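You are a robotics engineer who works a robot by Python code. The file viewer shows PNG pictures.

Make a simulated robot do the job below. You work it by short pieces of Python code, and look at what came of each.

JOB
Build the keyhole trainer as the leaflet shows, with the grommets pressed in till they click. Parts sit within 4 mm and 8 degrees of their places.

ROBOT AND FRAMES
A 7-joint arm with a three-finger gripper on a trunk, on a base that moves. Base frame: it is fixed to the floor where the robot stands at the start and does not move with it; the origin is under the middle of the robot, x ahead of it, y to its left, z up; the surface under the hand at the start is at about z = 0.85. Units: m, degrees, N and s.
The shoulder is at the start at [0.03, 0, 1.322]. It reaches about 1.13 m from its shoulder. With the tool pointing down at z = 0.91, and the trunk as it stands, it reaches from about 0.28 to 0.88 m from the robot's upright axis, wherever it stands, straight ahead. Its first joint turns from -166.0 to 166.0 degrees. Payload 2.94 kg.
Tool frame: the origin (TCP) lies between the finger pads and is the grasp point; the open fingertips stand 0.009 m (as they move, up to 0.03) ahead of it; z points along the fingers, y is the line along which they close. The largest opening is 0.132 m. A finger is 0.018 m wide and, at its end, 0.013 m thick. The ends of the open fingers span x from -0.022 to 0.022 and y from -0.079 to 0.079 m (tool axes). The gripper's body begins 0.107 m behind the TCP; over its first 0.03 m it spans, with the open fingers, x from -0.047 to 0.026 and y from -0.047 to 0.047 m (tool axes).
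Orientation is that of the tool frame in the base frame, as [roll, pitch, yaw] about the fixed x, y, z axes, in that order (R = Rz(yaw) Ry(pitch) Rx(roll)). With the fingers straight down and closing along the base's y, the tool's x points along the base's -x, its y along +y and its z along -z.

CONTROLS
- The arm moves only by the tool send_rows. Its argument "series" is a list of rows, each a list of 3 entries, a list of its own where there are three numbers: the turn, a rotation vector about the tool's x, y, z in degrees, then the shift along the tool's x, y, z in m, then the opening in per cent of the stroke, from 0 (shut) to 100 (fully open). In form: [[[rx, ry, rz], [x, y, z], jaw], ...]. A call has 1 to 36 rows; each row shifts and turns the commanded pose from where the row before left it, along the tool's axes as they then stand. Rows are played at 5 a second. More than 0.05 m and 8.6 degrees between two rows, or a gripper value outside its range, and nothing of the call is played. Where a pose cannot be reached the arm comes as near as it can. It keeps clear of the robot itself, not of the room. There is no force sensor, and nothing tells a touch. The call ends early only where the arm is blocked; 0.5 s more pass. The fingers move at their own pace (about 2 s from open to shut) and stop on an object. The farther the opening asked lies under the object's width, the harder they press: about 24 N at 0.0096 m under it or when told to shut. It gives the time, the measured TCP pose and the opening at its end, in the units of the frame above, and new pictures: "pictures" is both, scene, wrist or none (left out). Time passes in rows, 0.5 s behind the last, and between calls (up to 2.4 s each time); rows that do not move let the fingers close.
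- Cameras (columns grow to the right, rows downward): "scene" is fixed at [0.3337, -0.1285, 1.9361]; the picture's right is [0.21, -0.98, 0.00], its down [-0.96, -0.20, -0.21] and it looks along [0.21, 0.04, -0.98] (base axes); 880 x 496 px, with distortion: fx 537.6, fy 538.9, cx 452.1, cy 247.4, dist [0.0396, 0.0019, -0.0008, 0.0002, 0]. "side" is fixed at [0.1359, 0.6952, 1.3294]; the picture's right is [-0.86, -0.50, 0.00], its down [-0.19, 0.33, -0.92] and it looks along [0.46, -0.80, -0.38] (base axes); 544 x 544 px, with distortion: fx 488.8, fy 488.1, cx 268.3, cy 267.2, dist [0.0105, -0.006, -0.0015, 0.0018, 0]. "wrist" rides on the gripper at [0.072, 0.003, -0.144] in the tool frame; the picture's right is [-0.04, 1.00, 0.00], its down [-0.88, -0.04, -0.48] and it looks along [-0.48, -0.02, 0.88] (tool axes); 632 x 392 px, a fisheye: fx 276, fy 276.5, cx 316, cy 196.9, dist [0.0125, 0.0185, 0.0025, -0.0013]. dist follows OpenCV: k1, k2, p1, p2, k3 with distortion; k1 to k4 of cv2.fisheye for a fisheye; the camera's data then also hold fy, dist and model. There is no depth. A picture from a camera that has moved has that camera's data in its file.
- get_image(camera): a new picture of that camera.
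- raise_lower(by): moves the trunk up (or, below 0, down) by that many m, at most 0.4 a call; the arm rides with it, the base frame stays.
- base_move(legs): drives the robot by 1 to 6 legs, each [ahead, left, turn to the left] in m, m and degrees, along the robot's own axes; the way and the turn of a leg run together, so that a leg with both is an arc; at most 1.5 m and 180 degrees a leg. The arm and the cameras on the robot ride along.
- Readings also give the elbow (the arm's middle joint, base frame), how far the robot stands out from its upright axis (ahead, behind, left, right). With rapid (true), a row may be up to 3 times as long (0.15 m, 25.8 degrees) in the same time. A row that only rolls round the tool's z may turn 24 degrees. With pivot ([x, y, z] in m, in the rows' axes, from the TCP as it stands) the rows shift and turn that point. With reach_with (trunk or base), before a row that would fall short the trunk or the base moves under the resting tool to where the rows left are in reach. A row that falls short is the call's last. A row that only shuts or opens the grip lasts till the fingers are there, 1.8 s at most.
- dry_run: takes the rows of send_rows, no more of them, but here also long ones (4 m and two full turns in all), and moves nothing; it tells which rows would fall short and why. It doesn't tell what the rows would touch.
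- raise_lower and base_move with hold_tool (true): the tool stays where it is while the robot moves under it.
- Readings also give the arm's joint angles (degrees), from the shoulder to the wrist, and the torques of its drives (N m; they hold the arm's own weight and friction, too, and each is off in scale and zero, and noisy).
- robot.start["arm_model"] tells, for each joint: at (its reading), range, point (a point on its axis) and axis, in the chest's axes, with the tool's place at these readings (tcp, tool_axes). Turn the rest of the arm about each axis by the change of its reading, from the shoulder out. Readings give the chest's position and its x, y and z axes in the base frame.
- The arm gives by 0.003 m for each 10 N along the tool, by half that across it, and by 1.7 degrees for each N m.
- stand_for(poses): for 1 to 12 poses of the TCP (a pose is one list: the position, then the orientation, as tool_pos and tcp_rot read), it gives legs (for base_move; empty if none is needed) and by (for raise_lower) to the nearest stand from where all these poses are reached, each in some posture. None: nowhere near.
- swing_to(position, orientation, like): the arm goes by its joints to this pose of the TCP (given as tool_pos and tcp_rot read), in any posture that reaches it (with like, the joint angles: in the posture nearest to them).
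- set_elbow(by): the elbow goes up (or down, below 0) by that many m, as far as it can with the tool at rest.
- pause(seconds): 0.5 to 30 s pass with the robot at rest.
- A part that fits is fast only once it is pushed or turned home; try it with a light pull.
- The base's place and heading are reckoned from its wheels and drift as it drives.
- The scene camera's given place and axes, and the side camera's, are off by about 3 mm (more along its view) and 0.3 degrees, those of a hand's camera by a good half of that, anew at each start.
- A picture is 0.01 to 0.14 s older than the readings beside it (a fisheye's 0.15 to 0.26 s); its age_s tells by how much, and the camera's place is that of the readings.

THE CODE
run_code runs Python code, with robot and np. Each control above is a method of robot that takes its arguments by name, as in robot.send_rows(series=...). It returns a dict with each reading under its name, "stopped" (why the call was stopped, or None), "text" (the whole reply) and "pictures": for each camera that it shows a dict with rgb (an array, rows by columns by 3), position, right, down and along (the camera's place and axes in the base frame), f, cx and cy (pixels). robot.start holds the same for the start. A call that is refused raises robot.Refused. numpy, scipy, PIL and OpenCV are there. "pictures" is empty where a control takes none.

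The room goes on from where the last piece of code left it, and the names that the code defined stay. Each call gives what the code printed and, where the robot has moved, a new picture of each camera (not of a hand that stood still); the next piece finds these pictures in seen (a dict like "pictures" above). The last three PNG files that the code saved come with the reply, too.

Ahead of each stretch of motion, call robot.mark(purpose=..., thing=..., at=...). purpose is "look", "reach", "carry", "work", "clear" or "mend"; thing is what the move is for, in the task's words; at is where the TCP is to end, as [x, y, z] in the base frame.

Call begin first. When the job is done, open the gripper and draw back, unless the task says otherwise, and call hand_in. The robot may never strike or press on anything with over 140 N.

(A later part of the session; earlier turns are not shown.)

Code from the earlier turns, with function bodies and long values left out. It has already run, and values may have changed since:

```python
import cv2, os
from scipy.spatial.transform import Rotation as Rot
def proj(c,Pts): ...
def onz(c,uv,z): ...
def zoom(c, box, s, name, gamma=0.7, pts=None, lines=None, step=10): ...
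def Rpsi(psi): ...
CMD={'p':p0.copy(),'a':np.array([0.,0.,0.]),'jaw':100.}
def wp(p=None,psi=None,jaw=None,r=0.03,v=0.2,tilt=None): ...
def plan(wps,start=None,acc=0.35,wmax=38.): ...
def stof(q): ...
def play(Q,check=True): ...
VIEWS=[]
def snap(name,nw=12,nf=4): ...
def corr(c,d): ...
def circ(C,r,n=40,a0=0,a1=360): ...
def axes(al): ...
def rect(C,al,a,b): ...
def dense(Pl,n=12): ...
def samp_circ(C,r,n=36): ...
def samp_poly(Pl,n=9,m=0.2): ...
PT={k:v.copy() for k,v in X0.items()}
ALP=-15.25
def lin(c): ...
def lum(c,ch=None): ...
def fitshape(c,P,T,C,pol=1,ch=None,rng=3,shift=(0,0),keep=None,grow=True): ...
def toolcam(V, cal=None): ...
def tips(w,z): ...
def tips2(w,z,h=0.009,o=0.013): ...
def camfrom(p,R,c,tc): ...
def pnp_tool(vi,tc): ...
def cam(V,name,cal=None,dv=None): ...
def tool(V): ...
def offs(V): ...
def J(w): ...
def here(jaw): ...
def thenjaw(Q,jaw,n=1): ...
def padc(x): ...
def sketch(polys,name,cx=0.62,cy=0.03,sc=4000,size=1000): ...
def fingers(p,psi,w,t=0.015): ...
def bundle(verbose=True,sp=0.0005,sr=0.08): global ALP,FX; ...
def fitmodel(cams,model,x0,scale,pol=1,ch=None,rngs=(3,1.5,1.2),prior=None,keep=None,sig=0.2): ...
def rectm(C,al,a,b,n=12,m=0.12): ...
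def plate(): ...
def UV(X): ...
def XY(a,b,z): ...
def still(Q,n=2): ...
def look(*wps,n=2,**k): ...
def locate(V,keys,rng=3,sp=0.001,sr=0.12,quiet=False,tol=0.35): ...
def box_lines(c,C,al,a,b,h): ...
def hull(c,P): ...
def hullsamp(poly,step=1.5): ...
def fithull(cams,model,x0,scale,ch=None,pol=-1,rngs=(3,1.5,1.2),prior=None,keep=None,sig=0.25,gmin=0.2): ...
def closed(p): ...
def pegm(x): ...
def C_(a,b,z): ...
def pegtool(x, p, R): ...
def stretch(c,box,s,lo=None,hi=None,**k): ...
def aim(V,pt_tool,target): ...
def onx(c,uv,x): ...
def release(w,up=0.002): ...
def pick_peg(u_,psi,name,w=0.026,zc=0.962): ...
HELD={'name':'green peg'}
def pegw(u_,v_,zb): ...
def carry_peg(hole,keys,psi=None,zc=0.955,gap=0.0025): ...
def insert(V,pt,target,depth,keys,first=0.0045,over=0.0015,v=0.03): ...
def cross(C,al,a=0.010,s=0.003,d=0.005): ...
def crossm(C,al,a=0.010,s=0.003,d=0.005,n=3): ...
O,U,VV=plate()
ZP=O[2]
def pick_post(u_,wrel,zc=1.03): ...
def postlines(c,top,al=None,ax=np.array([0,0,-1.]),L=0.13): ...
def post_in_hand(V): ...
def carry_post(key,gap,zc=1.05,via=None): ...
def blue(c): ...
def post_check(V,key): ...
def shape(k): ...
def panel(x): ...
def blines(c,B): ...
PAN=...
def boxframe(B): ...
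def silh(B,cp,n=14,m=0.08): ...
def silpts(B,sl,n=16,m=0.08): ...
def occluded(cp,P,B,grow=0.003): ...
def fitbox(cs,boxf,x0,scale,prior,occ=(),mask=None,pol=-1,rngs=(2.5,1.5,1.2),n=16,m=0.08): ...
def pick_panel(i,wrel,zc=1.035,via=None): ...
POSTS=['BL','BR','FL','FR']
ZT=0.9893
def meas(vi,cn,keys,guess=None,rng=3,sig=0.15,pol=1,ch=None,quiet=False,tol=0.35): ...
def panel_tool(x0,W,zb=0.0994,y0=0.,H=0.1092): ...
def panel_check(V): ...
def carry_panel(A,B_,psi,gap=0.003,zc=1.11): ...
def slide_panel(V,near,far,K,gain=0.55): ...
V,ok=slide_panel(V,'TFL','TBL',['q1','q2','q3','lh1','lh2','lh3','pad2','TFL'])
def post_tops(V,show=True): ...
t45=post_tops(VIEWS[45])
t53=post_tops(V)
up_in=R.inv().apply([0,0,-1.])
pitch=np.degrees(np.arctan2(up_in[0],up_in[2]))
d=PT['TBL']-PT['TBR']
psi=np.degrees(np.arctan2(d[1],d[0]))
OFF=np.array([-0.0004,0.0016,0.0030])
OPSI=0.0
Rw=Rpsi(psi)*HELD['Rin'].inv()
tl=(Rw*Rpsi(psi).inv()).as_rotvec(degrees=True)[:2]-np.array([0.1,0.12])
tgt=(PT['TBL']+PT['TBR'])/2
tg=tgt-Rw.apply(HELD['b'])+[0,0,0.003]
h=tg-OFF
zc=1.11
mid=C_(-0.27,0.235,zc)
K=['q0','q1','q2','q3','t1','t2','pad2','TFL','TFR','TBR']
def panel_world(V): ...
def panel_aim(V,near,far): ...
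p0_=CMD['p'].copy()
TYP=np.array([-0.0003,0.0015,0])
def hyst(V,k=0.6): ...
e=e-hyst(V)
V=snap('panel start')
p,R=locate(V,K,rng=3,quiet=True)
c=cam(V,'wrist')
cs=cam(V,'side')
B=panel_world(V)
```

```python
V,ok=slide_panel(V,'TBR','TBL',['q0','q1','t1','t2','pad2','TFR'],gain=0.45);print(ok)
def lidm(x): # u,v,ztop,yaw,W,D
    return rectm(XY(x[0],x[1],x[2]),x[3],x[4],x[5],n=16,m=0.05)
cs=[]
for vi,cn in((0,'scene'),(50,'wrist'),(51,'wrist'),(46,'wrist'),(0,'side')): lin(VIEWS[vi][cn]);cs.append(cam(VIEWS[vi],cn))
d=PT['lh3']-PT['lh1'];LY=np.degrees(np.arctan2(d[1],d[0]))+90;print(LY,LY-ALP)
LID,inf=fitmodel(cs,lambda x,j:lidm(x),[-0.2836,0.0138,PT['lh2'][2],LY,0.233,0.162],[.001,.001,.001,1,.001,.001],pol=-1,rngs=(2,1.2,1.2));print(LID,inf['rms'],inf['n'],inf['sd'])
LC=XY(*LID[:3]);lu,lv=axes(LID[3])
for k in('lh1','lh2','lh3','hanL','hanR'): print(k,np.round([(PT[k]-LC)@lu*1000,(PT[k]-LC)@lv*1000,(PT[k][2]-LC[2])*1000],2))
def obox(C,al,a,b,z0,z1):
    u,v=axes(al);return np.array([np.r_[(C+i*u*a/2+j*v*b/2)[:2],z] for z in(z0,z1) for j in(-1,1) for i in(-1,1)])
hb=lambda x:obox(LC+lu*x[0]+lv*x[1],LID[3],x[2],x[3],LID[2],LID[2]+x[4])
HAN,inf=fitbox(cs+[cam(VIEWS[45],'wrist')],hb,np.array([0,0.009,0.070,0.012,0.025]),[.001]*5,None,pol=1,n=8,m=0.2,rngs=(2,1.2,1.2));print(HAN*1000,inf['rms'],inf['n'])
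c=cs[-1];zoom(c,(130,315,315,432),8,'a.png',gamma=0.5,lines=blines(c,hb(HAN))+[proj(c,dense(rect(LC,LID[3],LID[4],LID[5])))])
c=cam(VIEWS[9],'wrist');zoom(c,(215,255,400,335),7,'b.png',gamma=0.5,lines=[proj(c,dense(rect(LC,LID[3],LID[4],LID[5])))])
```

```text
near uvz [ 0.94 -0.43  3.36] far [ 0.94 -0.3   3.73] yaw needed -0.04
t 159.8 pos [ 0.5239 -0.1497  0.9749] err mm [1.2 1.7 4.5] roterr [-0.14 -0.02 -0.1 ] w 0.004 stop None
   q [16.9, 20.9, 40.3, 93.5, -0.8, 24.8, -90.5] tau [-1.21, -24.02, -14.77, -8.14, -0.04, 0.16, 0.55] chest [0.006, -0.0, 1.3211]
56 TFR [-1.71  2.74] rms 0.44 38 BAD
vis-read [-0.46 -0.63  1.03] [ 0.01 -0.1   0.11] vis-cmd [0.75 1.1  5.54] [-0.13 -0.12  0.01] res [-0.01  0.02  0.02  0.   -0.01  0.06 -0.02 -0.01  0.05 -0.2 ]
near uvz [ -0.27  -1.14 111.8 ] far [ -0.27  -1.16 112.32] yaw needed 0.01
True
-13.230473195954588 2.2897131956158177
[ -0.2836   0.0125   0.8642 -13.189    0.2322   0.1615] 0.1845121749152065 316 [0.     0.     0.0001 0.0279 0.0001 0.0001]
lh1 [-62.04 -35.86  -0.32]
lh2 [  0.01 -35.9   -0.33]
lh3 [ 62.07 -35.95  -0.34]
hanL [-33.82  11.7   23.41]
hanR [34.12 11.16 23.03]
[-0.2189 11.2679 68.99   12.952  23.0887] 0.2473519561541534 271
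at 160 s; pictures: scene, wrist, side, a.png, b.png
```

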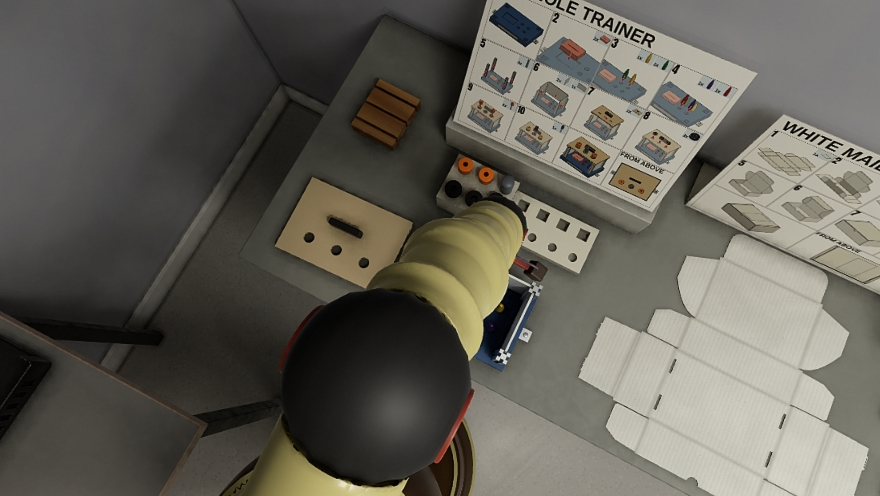

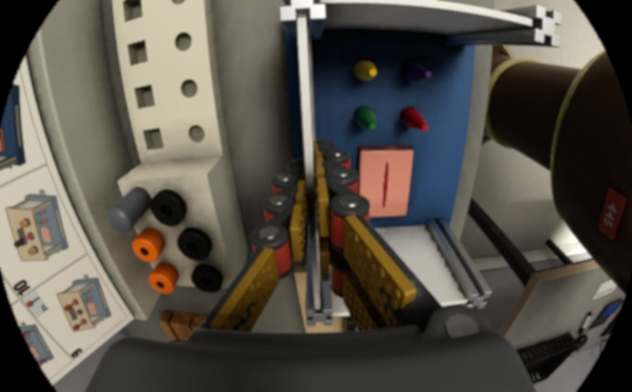

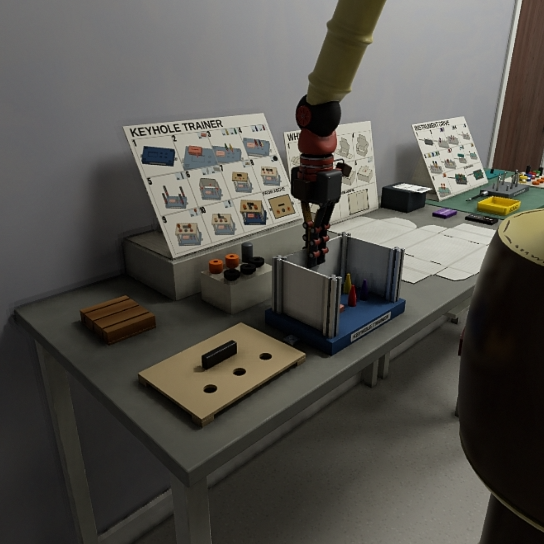

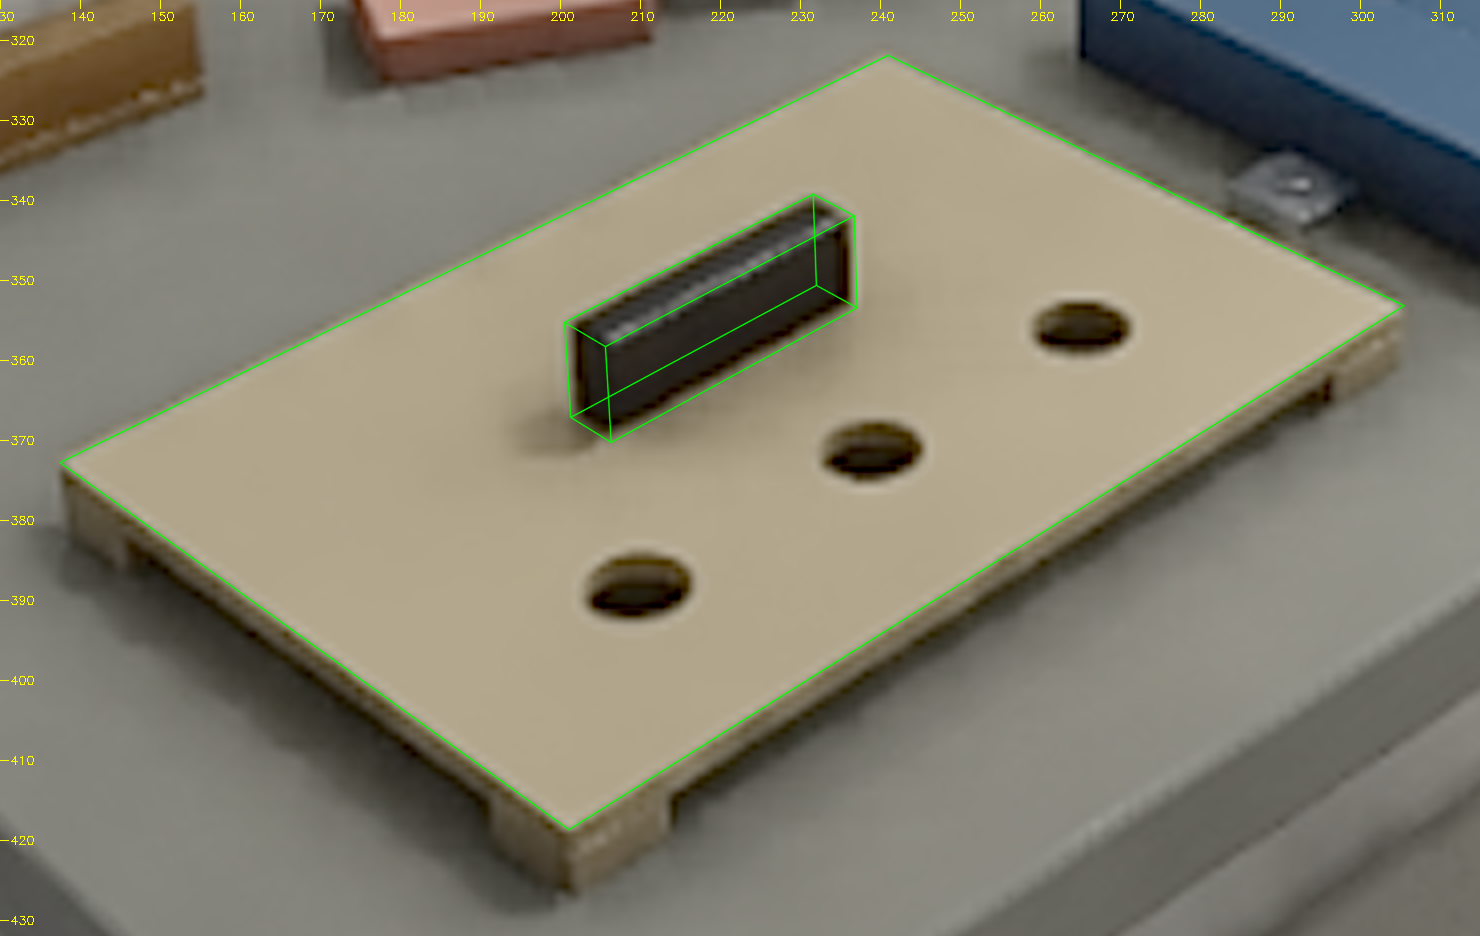

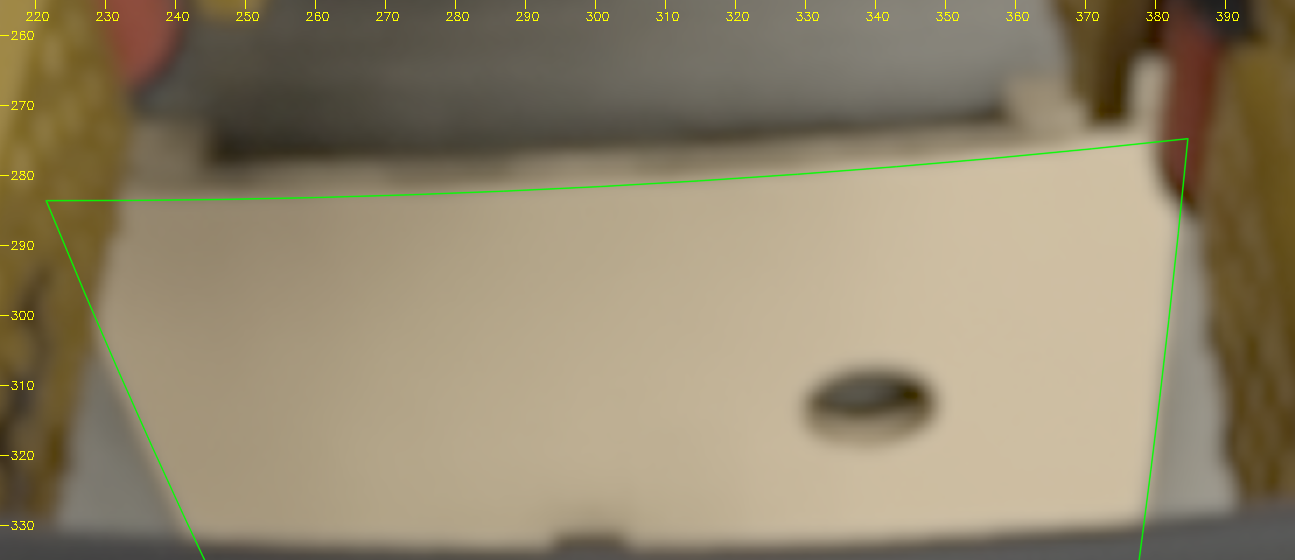

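```python
for i,u_ in enumerate((0.013,0.058,0.103,0.148)): PT['r%d'%i]=XY(u_,0.2323,PT['q0'][2])
_shape3=shape
def shape(k):
    if k in('r0','r1','r2','r3'): return samp_poly(rect(PT[k],ALP,0.0213,0.0213))
    return _shape3(k)
for k in('r0','r1','r2','r3'):
    Xs=[]
    for vi in(50,51,54,55,56,38,39,42):
        c=cam(VIEWS[vi],'wrist');uv=proj(c,PT[k])[0]
        if uv[1]<18 or uv[1]>320: continue
        f=fitshape(c,*shape(k),PT[k],rng=2)
        if f and f['rms']<0.25 and f['n']>0.9 and abs(f['grow'])<0.5: Xs.append(onz(c,f['uv'],PT[k][2])[0])
    print(k,len(Xs),UV(np.mean(Xs,0))*1000,np.std(Xs,0)*1000);PT[k]=np.mean(Xs,0)
OFF=np.array([-0.0002,0.0018,0.002]);OPSI=0.15
robot.mark(purpose='clear',thing='back panel',at=[CMD['p'][0],CMD['p'][1],1.035])
Q=release(0.020,up=0.002);st=stof(Q[-1]);play(Q)
HC=LC+lv*0.0113;tg=np.r_[HC[:2],0.8972];h=tg-OFF
robot.mark(purpose='reach',thing='lid',at=tg.tolist())
Q=plan([wp([st['p'][0],st['p'][1],1.038],r=0.014,v=0.14),wp(C_(-0.175,0.04,1.038),tilt=[0,0],jaw=J(0.026),r=0.035),wp([h[0],h[1],0.95],psi=LID[3]+90-OPSI,r=0.03),wp(h,v=0.07)])
r=play(thenjaw(still(Q,1),0,2));HELD['name']='lid'
V=snap('gripLid');p,R=locate(V,['lh1','lh2','lh3','t1','t2'],rng=4);print(UV(p)*1000)
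c=cam(V,'wrist')
zoom(c,(100,0,560,340),3,'a.png',lines=[proj(c,dense(rect(LC,LID[3],LID[4],LID[5])))])
```

```text
r0 6 [ 13.1306 232.2064 868.0657] [0.0332 0.0783 0.    ]
r1 5 [ 58.093  232.1749 868.0657] [0.0779 0.0434 0.    ]
r2 7 [103.0668 232.0805 868.0657] [0.0847 0.0541 0.    ]
r3 5 [148.0142 232.1002 868.0657] [0.1482 0.087  0.    ]
t 160.9 pos [ 0.5229 -0.1502  0.9753] err mm [0.2 1.2 2.9] roterr [-0.14 -0.02 -0.1 ] w 0.02 stop None
   q [16.8, 20.8, 40.3, 93.6, -0.8, 24.8, -90.4] tau [-1.26, -25.13, -16.1, -8.19, 0.08, 0.46, 0.28] chest [0.0062, 0.0001, 1.321]
t 165.6 pos [0.5581 0.1343 0.8972] err mm [-0.7  1.9  2. ] roterr [-0.22 -0.05  0.24] w 0.014 stop None
   q [-14.3, 32.1, 41.1, 84.7, -0.5, 21.9, -62.1] tau [-1.77, -29.43, -16.19, -8.08, -0.23, 0.38, 0.64] chest [0.0069, 0.0029, 1.3197]
57 wrist lh1 [372.98 238.87] d [-0.73  0.24] grow 0.98 rms 0.41 n 0.39 BAD
57 wrist lh2 [380.08 165.01] d [ 0.82 -1.03] grow 0.43 rms 0.11 n 0.89 
57 wrist lh3 [383.31  73.06] d [ 0.85 -1.22] grow 0.46 rms 0.15 n 1.00 
57 wrist t1 [-46.32 -12.44] d [-0.25  6.04] grow -0.23 rms 0.33 n 0.19 BAD
t2 fail
vis-read [ 0.68  0.64 -0.09] [ 0.   -0.01 -0.01] vis-cmd [-0.03  2.55  1.91] [-0.21 -0.06  0.23] res [-0.01 -0.   -0.    0.01]
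[-284.8391   23.7263  897.1134]
at 166 s; pictures: scene, wrist, side, a.png
```

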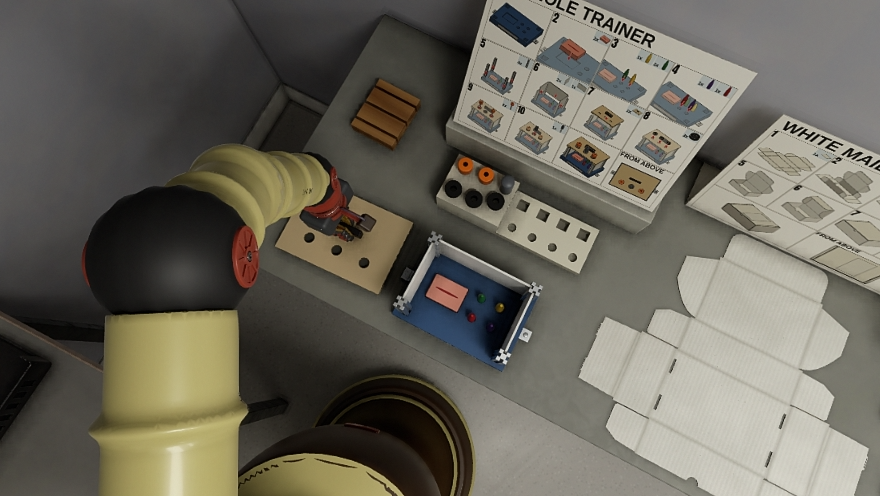

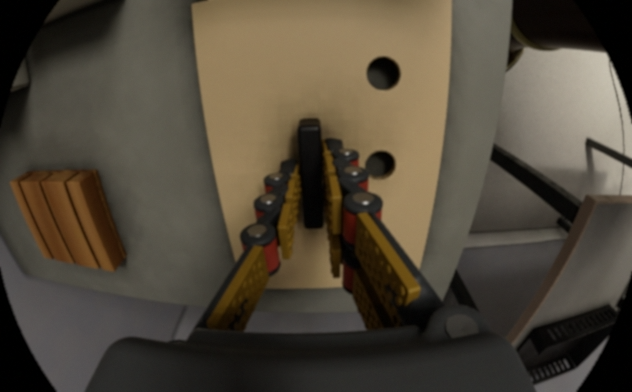

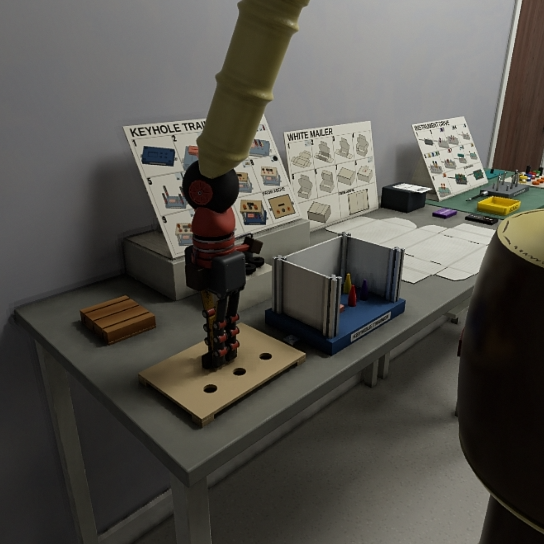

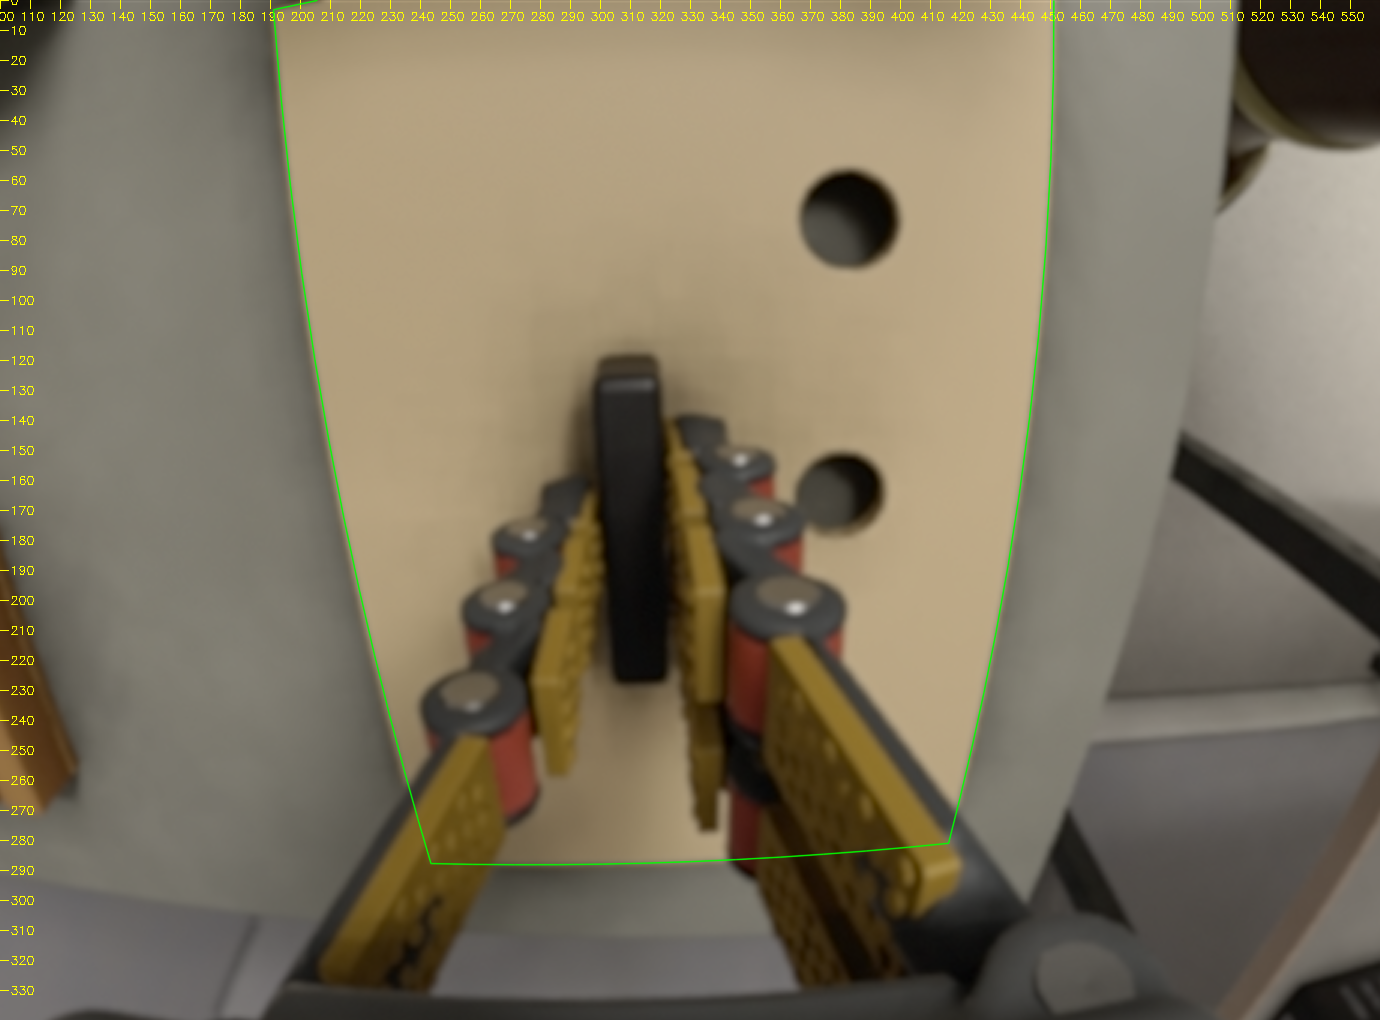

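```python
t57=post_tops(V)
for k in POSTS: PT['T'+k]=t57[k]
PC_=np.mean([PT['T'+k] for k in POSTS],0);print('posts centre',UV(PC_)*1000)
# lid in its own frame: X along the long side (+u), Y toward the back (+v), Z up, origin at top centre
def lidpts(x):
    P=[];T=[];N=[]
    a,b=0.1161,0.08075
    cs_=np.array([[-a,-b,0],[a,-b,0],[a,b,0],[-a,b,0],[-a,-b,0]])
    p_,t_=samp_poly(cs_,24,0.03);P.append(p_);T.append(t_);N.append(np.cross(t_,[0,0,1.]))
    for hx in(-0.062,0,0.062):
        p_,t_=samp_circ([hx,-0.0359,0],0.0111,24);P.append(p_);T.append(t_);N.append(-np.cross(t_,[0,0,1.]))
    R=Rot.from_rotvec(x[3:6],degrees=True)*Rot.from_matrix(np.diag([1,-1,-1.]))
    return x[:3]+R.apply(np.vstack(P)),R.apply(np.vstack(T)),R.apply(np.vstack(N))
FM=np.array([[255,335],[205,328],[240,250],[238,220],[254,195],[264,170],[280,160],[298,155],[296,115],[322,115],[324,136],[346,136],[362,150],[372,170],[385,200],[395,235],[425,280],[445,300],[490,305],[500,335]],np.int32)
def notfinger(uv): return np.array([cv2.pointPolygonTest(FM,(float(a),float(b)),True)<-2.5 for a,b in uv])&(uv[:,1]>4)&(uv[:,1]<326)
def lid_in_hand(V,x0):
    tc=toolcam(V);tc.update(f32=V['wrist']['f32'],lin=lin(V['wrist']))
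    x,inf=fitmodel([tc],lambda x,j:lidpts(x),x0,[.001]*3+[1]*3,pol=-1,ch=[1,0,-0.5],rngs=(3,1.5,1.2),keep=lambda uv,j:notfinger(uv))
    print('lid in hand',np.round(x[:3]*1000,2),np.round(x[3:],2),round(inf['rms'],2),inf['n'],'sd',np.round(inf['sd'][:3]*1000,2),np.round(inf['sd'][3:],2));return x,inf,tc
p,R=tool(V);x0=np.r_[R.inv().apply(LC-p),0,0,0];print(x0*1000)
LH,inf,tc=lid_in_hand(V,x0)
zoom(tc,(170,0,470,340),3,'a.png',pts=inf['pts'][0])
```

```text
BL [-99.69  65.37 989.3 ] 0.89 0.13 40
BR [100.22  65.21 989.3 ] 0.58 0.12 40
FL [-99.59 -64.84 989.3 ] 0.01 0.17 38
FR [100.38 -65.32 989.3 ] -0.42 0.14 40
posts centre [  0.3302   0.105  989.3   ]
[ 0.639  11.3528 32.8467  0.      0.      0.    ]
lid in hand [ 0.76 11.24 32.86] [ 0.09 -0.3   0.2 ] 0.12 82 sd [0.04 0.05 0.06] [0.09 0.05 0.02]
at 166 s; pictures: a.png
```

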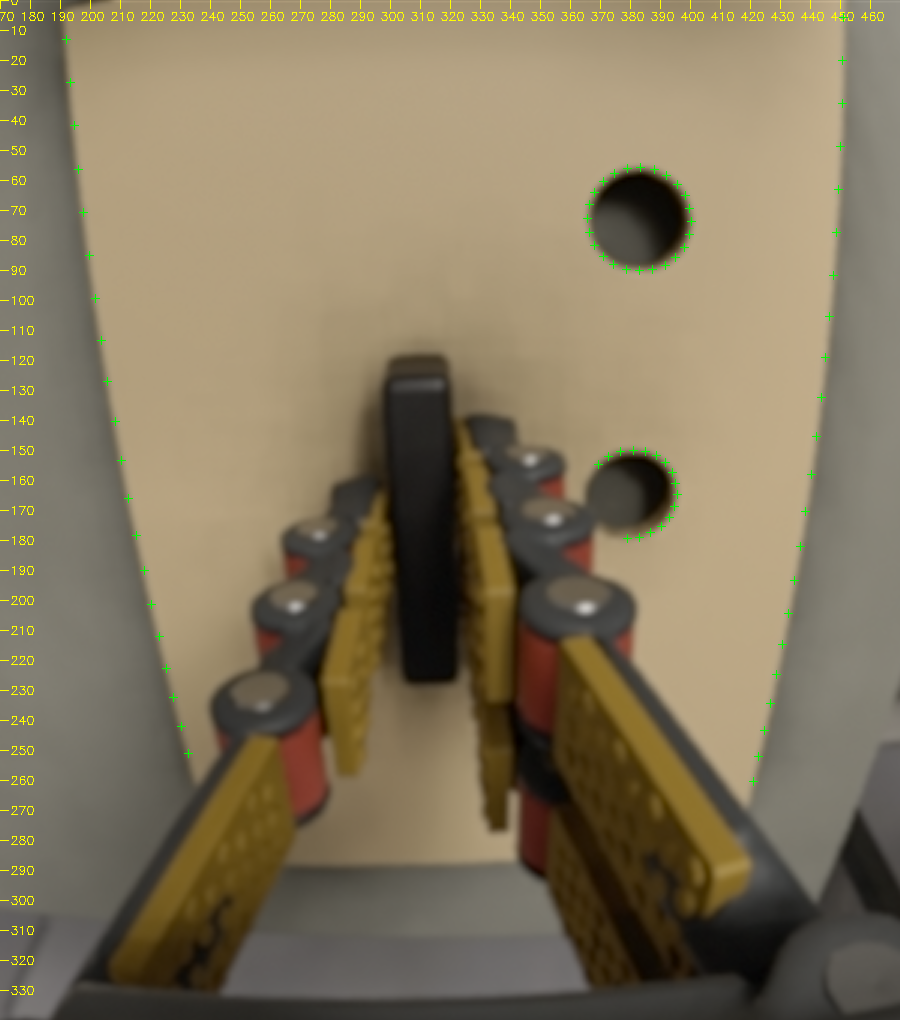

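```python
print(CMD, OFF, OPSI, TYP, HELD, LH)
print({k:np.round(UV(v)*1000,1) for k,v in PT.items()})
```

```text
{'p': array([0.5588, 0.1324, 0.8952]), 'a': array([76.661,  0.   ,  0.   ]), 'jaw': np.float64(0.0), 'R': Rotation.from_matrix(array([[-0.2307, -0.973 , -0.    ],
                            [-0.973 ,  0.2307,  0.    ],
                            [ 0.    ,  0.    , -1.    ]]))} [-0.0002  0.0018  0.002 ] 0.15 [-0.0003  0.0015  0.    ] {'name': 'lid', 'b': array([0.0002, 0.0001, 0.0987]), 'hole': 'hFL', 'keys': ['sBR', 'sFR'], 'top': array([-0.0006,  0.0005, -0.0249]), 'ax': array([0.0016, 0.    , 1.    ]), 'W': 0.1875, 'tgt': array([ 0.4866, -0.0372,  0.9893]), 'Rin': Rotation.from_matrix(array([[ 1.    , -0.    , -0.0054],
                            [ 0.    ,  1.    , -0.    ],
                            [ 0.0054,  0.    ,  1.    ]]))} [ 0.0008  0.0112  0.0329  0.0865 -0.3045  0.1996]
{'sBL': array([-100. ,   65. ,  876.1]), 'sBR': array([100. ,  65. , 876.1]), 'sFL': array([-100. ,  -65. ,  876.1]), 'sFR': array([100. , -65. , 876.1]), 'hBL': array([ 22.1,  21.1, 876.1]), 'hBR': array([ 62. ,  21. , 876.1]), 'hFL': array([ 22. , -21. , 876.1]), 'hFR': array([ 62. , -21. , 876.1]), 'cBL': array([-119.8,   85.2,  876.1]), 'cBR': array([119.3,  84.4, 876.1]), 'cFL': array([-120.2,  -84.5,  876.1]), 'cFR': array([119.2, -85.2, 876.1]), 'rBL': array([-79.2,  26. , 876.1]), 'rBR': array([ -6.8,  26. , 876.1]), 'rFR': array([ -6.6, -25.7, 876.1]), 'rFL': array([-79. , -25.5, 876.1]), 't1': array([-121.9,  233.2,  938.7]), 't2': array([-76.9, 233.2, 938.7]), 'scope': array([-31.5, 234.1, 954.6]), 'g1': array([-121.5,  181.3,  930.8]), 'g2': array([-77. , 181. , 930.8]), 'g3': array([-37.2, 196. , 930.8]), 'p1': array([ 13.4, 232.2, 987.8]), 'p2': array([ 58.2,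 231.8, 987.8]), 'p3': array([102.6, 231.7, 987.8]), 'p4': array([147.7, 231.8, 987.8]), 'Ytip': array([ 13.5, 180.2, 914. ]), 'Ptip': array([ 58. , 180.2, 914. ]), 'Gtip': array([102.9, 180.5, 914. ]), 'Rtip': array([147.3, 180.1, 914. ]), 'boxFL': array([-147.3,  155.6,  915.8]), 'boxFR': array([-11.6, 157.2, 912.5]), 'boxBL': array([-146.5,  256.1,  914.1]), 'trayFR': array([173.3, 157.1, 867.5]), 'padA': array([-232.8,  237.7,  862.8]), 'padB': array([-169.3,  210. ,  862.8]), 'padC': array([-189.6,  163.7,  862.8]), 'padD': array([-253.4,  191.9,  862.8]), 'lBL': array([-403.5,   88.3,  863.9]), 'lBR': array([-169.9,   98.3,  863.9]), 'lFR': array([-164.5,  -63.9,  863.9]), 'lFL': array([-396.2,  -73.3,  863.9]), 'lh1': array([-344.1,  -25.9,  863.9]), 'lh2': array([-282.1,  -23.4,  863.9]), 'lh3': array([-220.1,  -20.9,  863.9]), 'hanL': array([-317.9,   22.8,  887.7]), 'hanR': array([-250. ,   25. ,  887.3]), 'w1L': array([-392.9,  243.6,  964. ]), 'w1R': array([-275.6,  241.2,  964. ]), 'w2L': array([-391.9,  283.4,  964. ]), 'w2R': array([-274.3,  281.2,  964. ]), 'w3L': array([-425.1,  325.3,  964. ]), 'w3R': array([-237.9,  320.7,  964. ]), 'pad': array([-211.5,  200.9,  863.4]), 'q0': array([ 13.1, 180.3, 868.1]), 'q1': array([ 58.1, 180.2, 868.1]), 'q2': array([103.1, 180.1, 868.1]), 'q3': array([148. , 180. , 868.1]), 'pad2': array([-42.5,  -0.3, 886.2]), 'TBL': array([-99.7,  65.4, 989.3]), 'TBR': array([100.2,  65.2, 989.3]), 'TFL': array([-99.6, -64.8, 989.3]), 'TFR': array([100.4, -65.3, 989.3]), 'r0': array([ 13.1, 232.2, 868.1]), 'r1': array([ 58.1, 232.2, 868.1]), 'r2': array([103.1, 232.1, 868.1]), 'r3': array([148. , 232.1, 868.1])}
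at 166 s; pictures: none, as the robot has not moved
```

```python
V=VIEWS[57]
print(V.keys())
zoom(V['wrist'],(0,0,632,392),2,'w.png',step=50)
zoom(V['scene'],(0,0,880,496),1.5,'s.png',step=50)
zoom(V['side'],(0,0,544,544),2,'d.png',step=50)
```

```text
dict_keys(['wrist', 'scene', 'side', 'name', 'r', 'cmd', 'dv'])
at 166 s; pictures: w.png, s.png, d.png
```

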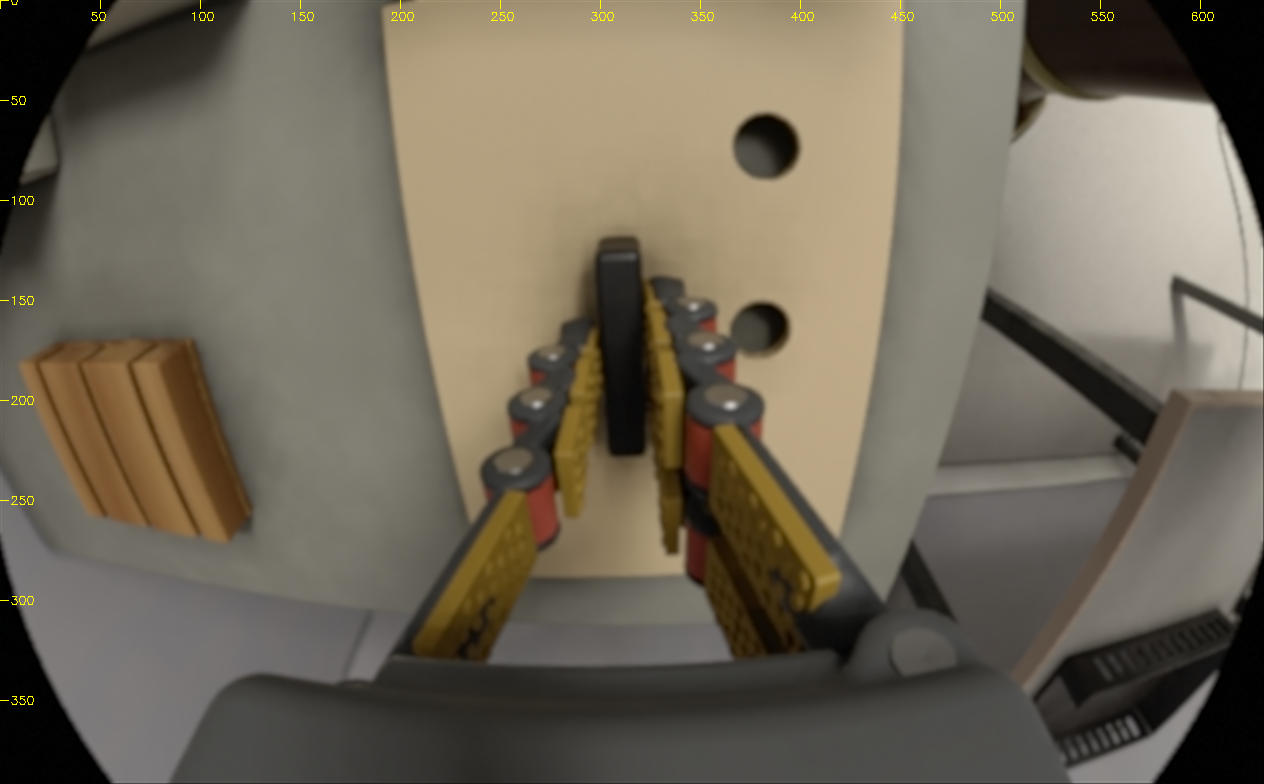

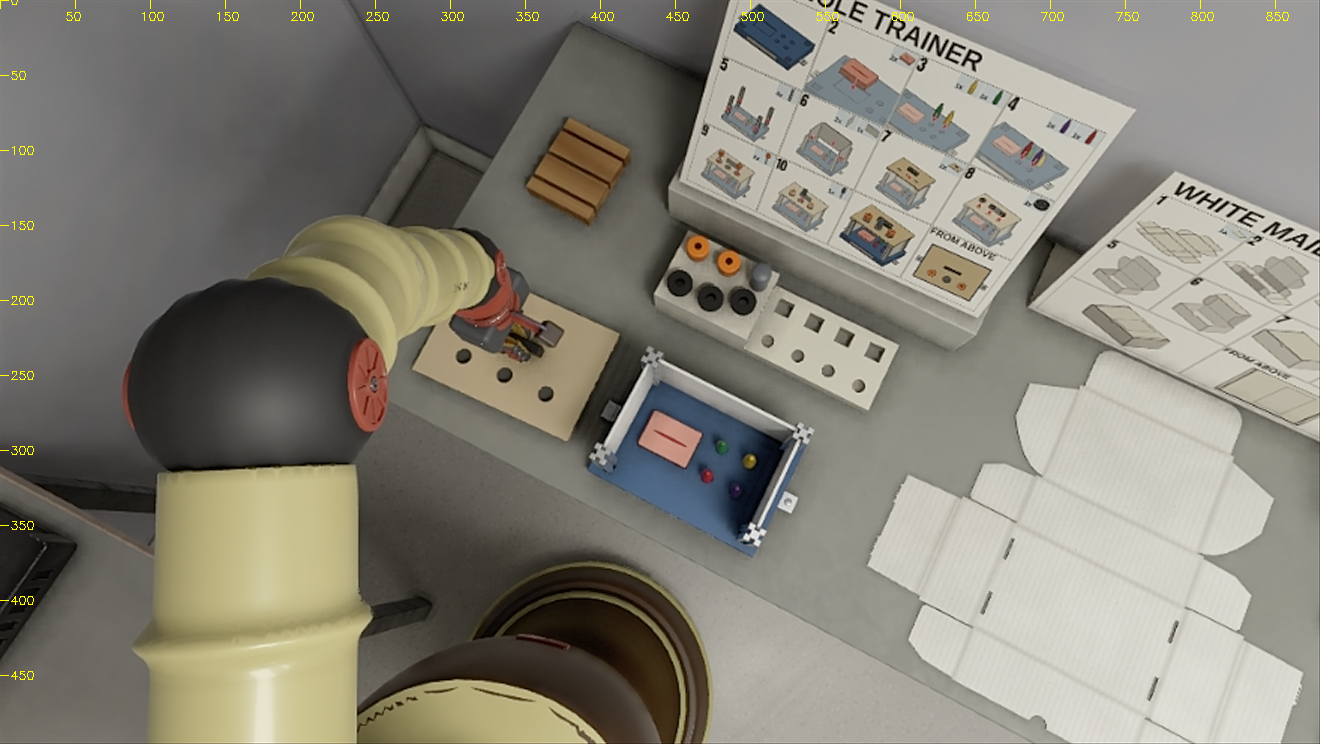

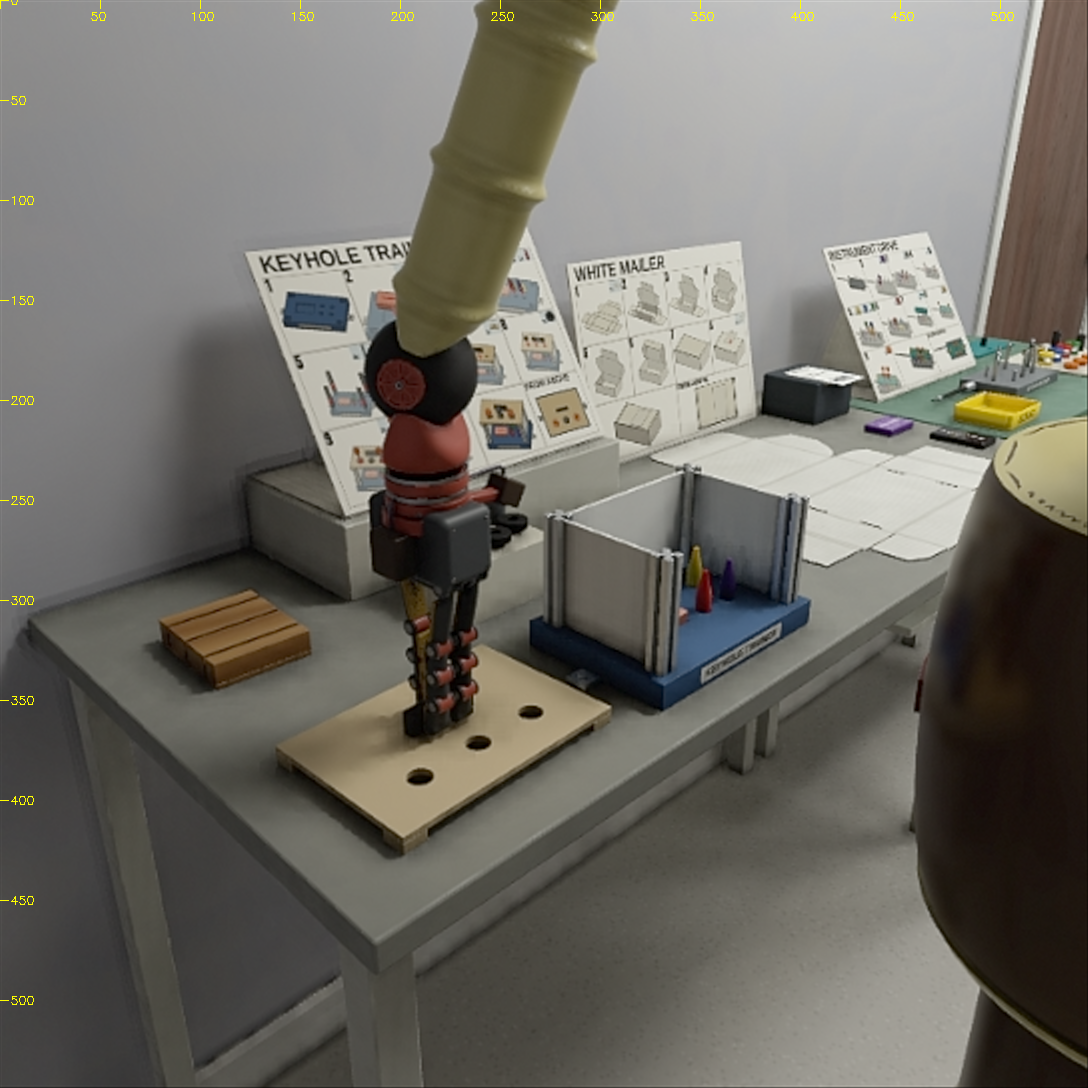

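```python
print(ALP,PC_)
psiL=ALP+90+LH[5]-OPSI
Rt=Rpsi(psiL+OPSI)
cen=XY(0.00033,0.0001,ZT+0.008+0.006+0.006)  # lid top when lips hover 6 mm above the posts
pT=cen-Rt.apply(LH[:3]);print(psiL,UV(pT))
p0=CMD['p'].copy()
robot.mark(purpose='carry',thing='lid',at=(pT-[0,0,0.014]).tolist())
pc=pT-OFF
Q=plan([wp(p0+[0,0,0.02],v=0.08,r=0.005),wp(np.r_[p0[:2],1.066],v=0.2,r=0.05),wp(np.r_[pc[:2],1.066],psi=psiL,v=0.2,r=0.022),wp(pc,v=0.06)])
for q in Q: print(np.round(UV(q[:3])*1000,1),np.round(q[3:],1))
play(still(Q,3))
V=snap('lid hover')
zoom(V['wrist'],(0,0,632,392),2,'w.png',step=50)
zoom(V['side'],(230,170,450,370),5,'d.png',step=20)
```

```text
-15.520186391570405 [ 0.4597 -0.1335  0.9893]
74.52938779177266 [-0.0005  0.0113  1.0422]
[-282.4   24.4  902.5] [76.7  0.   0.   0. ]
[-282.4   24.4  919.2] [76.7  0.   0.   0. ]
[-282.4   24.4  947.1] [76.7  0.   0.   0. ]
[-282.4   24.4  984.6] [76.7  0.   0.   0. ]
[-282.1   24.4 1022.7] [76.7  0.   0.   0. ]
[-266.7   23.8 1056.4] [76.5  0.   0.   0. ]
[-230.6   22.2 1066. ] [76.3  0.   0.   0. ]
[-192.4   20.5 1066. ] [76.  0.  0.  0.]
[-154.3   18.8 1066. ] [75.7  0.   0.   0. ]
[-116.2   17.2 1066. ] [75.4  0.   0.   0. ]
[ -78.1   15.5 1066. ] [75.1  0.   0.   0. ]
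[ -40.    13.8 1066. ] [74.8  0.   0.   0. ]
[  -8.4   12.4 1063.4] [74.6  0.   0.   0. ]
[   1.1   12.  1047.5] [74.5  0.   0.   0. ]
[   1.2   12.  1040.2] [74.5  0.   0.   0. ]
t 169.2 pos [ 0.4709 -0.1364  1.0422] err mm [-0.1  1.1  2. ] roterr [-0.05 -0.19 -0.03] w 0.014 stop None
   q [17.4, 8.2, 40.2, 103.9, 0.1, 27.3, -91.9] tau [-1.07, -23.21, -17.54, -9.53, 0.25, 0.4, 0.27] chest [0.006, -0.0013, 1.3206]
at 169 s; pictures: scene, wrist, side, w.png, d.png
```

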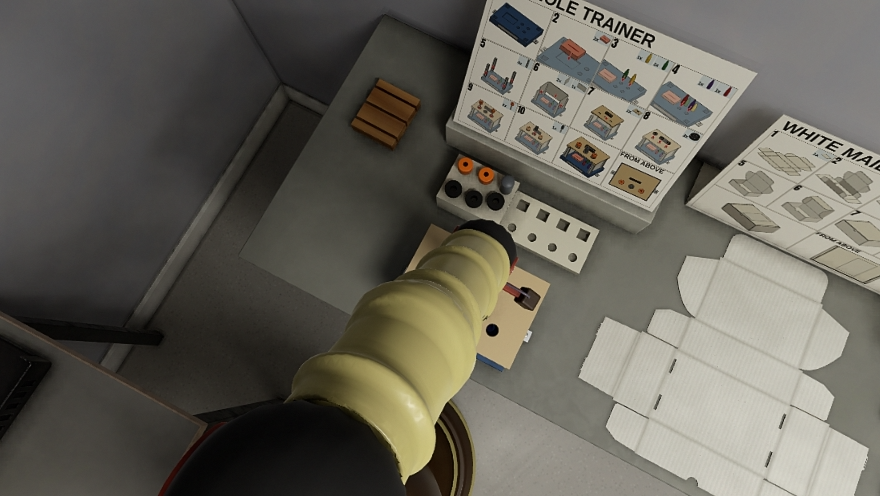

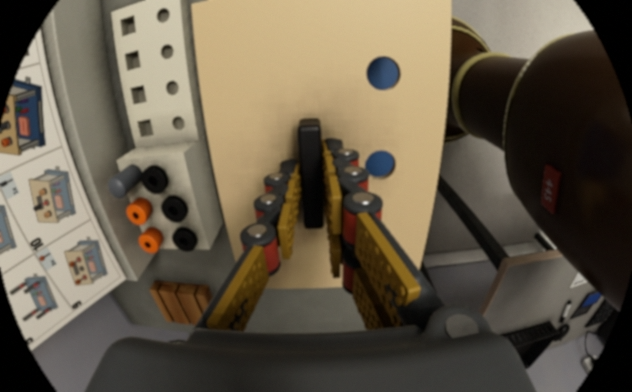

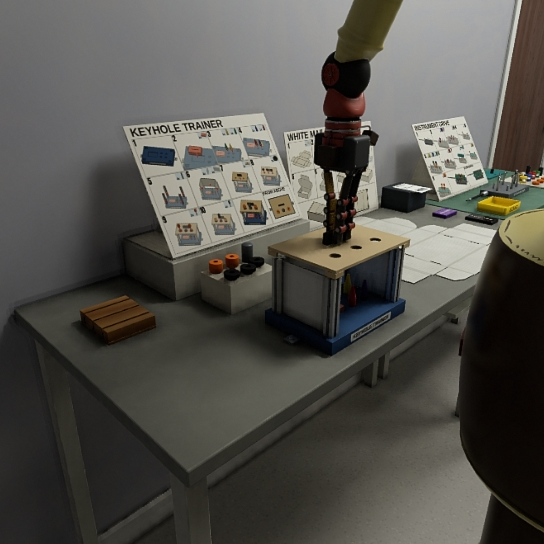

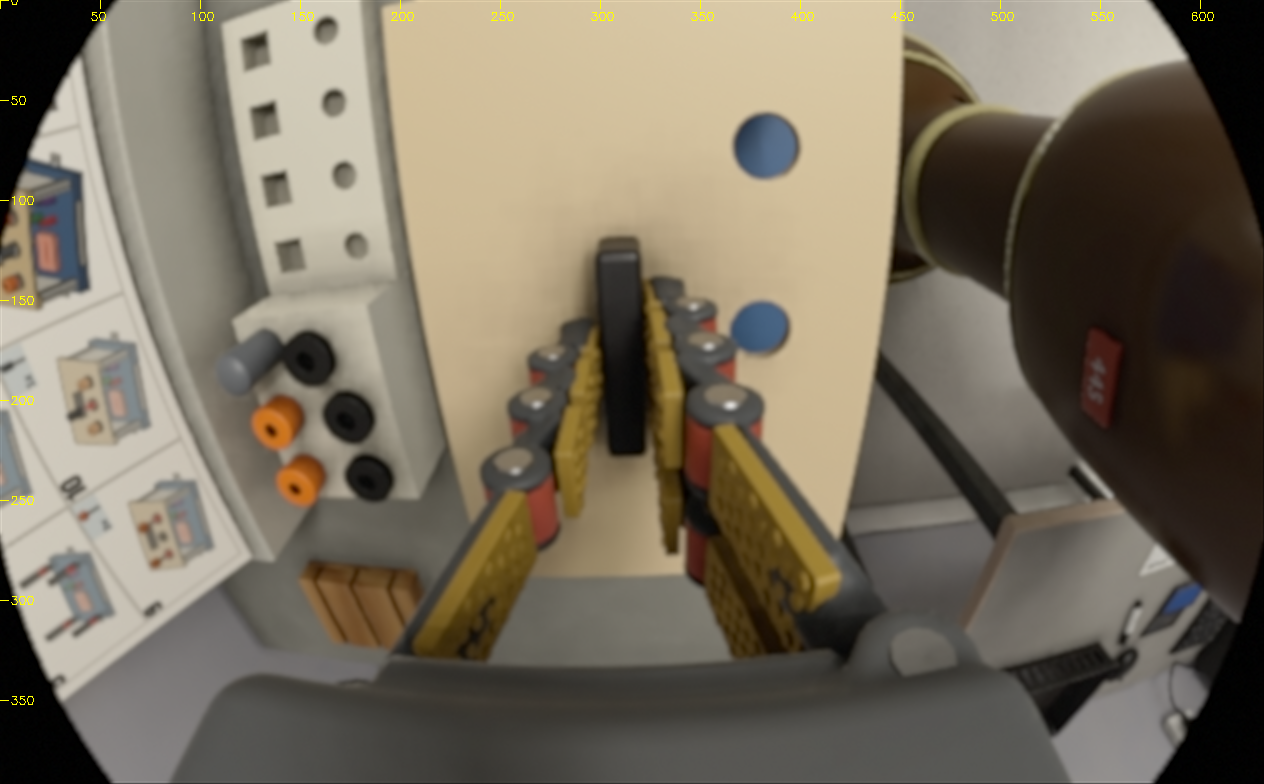

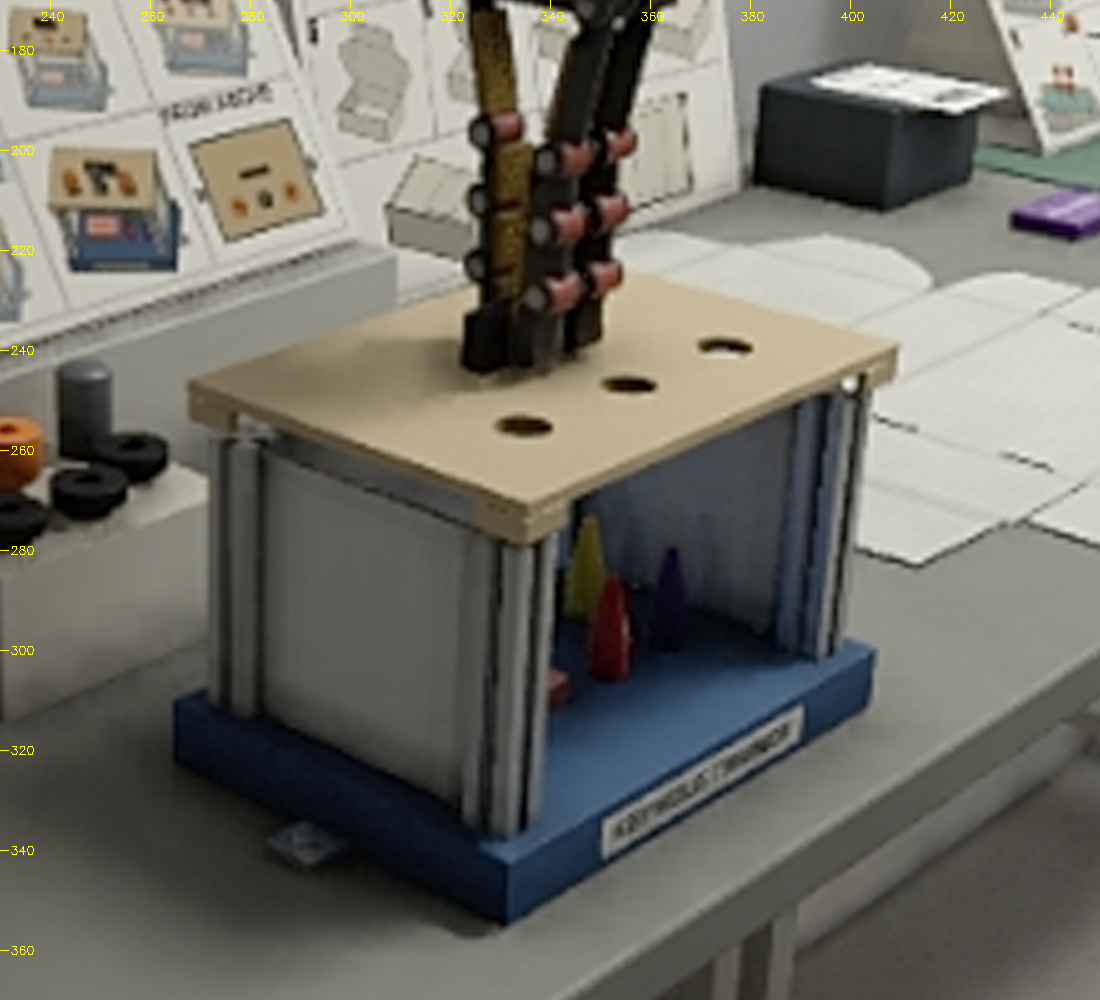

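```python
p,R=locate(V,['t1','t2','q0','q1','q2','q3','r0','r1','r2','r3'],rng=4)
LH2,inf,tc=lid_in_hand(V,LH)
def lidpose(V,x):
    p,R=tool(V);RL=R*Rot.from_rotvec(x[3:6],degrees=True)*Rot.from_matrix(np.diag([1,-1,-1.]))
    c=p+R.apply(x[:3]);return c,RL
c,RL=lidpose(V,LH2);print(np.round(UV(c)*1000,2),np.round(RL.as_euler('xyz',degrees=True),2))
def lidworld(x):
    P,T,N=lidpts(np.zeros(6));F=np.diag([1,-1,-1.]);R_=Rot.from_euler('xyz',x[3:6],degrees=True)
    return x[:3]+R_.apply(P@F),R_.apply(T@F),R_.apply(N@F)
xw=np.r_[c,RL.as_euler('xyz',degrees=True)]
cs=cam(V,'side');cc=cam(V,'scene')
def lidlines(c_,xw):
    R_=Rot.from_euler('xyz',xw[3:6],degrees=True);a,b=0.1161,0.08075
    L=[dense(xw[:3]+R_.apply(np.array([[-a,-b,0],[a,-b,0],[a,b,0],[-a,b,0],[-a,-b,0]])))]
    for hx in(-0.062,0,0.062): L.append(xw[:3]+R_.apply(circ([hx,-0.0359,0],0.0111,41,0,359.9)))
    return [proj(c_,l) for l in L]
zoom(cs,(260,215,420,300),7,'d.png',step=20,lines=lidlines(cs,xw)+[proj(cs,rect(PT[k],ALP,0.02,0.02)) for k in['TBL','TFL','TFR']])
zoom(cc,(390,210,560,380),6,'s.png',step=20,lines=lidlines(cc,xw))
```

```text
58 wrist t1 [147.22 244.37] d [ 0.19 -0.39] grow 0.11 rms 0.10 n 1.00 
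58 wrist t2 [135.29 215.22] d [ 0.32 -0.13] grow 0.12 rms 0.10 n 1.00 
58 wrist q0 [177.93 122.69] d [ 0.09 -0.04] grow 0.17 rms 0.07 n 1.00 
58 wrist q1 [171.78  87.44] d [0.12 0.08] grow 0.18 rms 0.07 n 1.00 
58 wrist q2 [166.57  51.19] d [0.03 0.23] grow 0.14 rms 0.08 n 1.00 
58 wrist q3 [162.63  14.86] d [0.08 0.36] grow 0.12 rms 0.02 n 1.00 
58 wrist r0 [144.94 127.69] d [0.23 0.  ] grow 0.26 rms 0.11 n 1.00 
58 wrist r1 [137.99  94.45] d [0.25 0.19] grow 0.28 rms 0.09 n 1.00 
58 wrist r2 [132.1   60.06] d [0.18 0.3 ] grow 0.25 rms 0.06 n 1.00 
58 wrist r3 [127.55  25.41] d [0.25 0.39] grow 0.25 rms 0.06 n 1.00 
vis-read [-0.47  0.05  0.88] [-0.01 -0.03 -0.05] vis-cmd [-0.53  1.19  2.92] [-0.06 -0.22 -0.08] res [ 0.05  0.09 -0.05 -0.11  0.02  0.07 -0.01  0.05  0.06  0.02 -0.01  0.01 -0.01  0.03 -0.03 -0.06  0.03 -0.05 -0.06 -0.04]
lid in hand [ 0.81 11.22 32.84] [ 0.14 -0.26  0.16] 0.15 82 sd [0.04 0.05 0.06] [0.09 0.05 0.02]
[   1.01    0.1  1010.19] [   0.37    0.26 -105.71]
at 169 s; pictures: d.png, s.png
```

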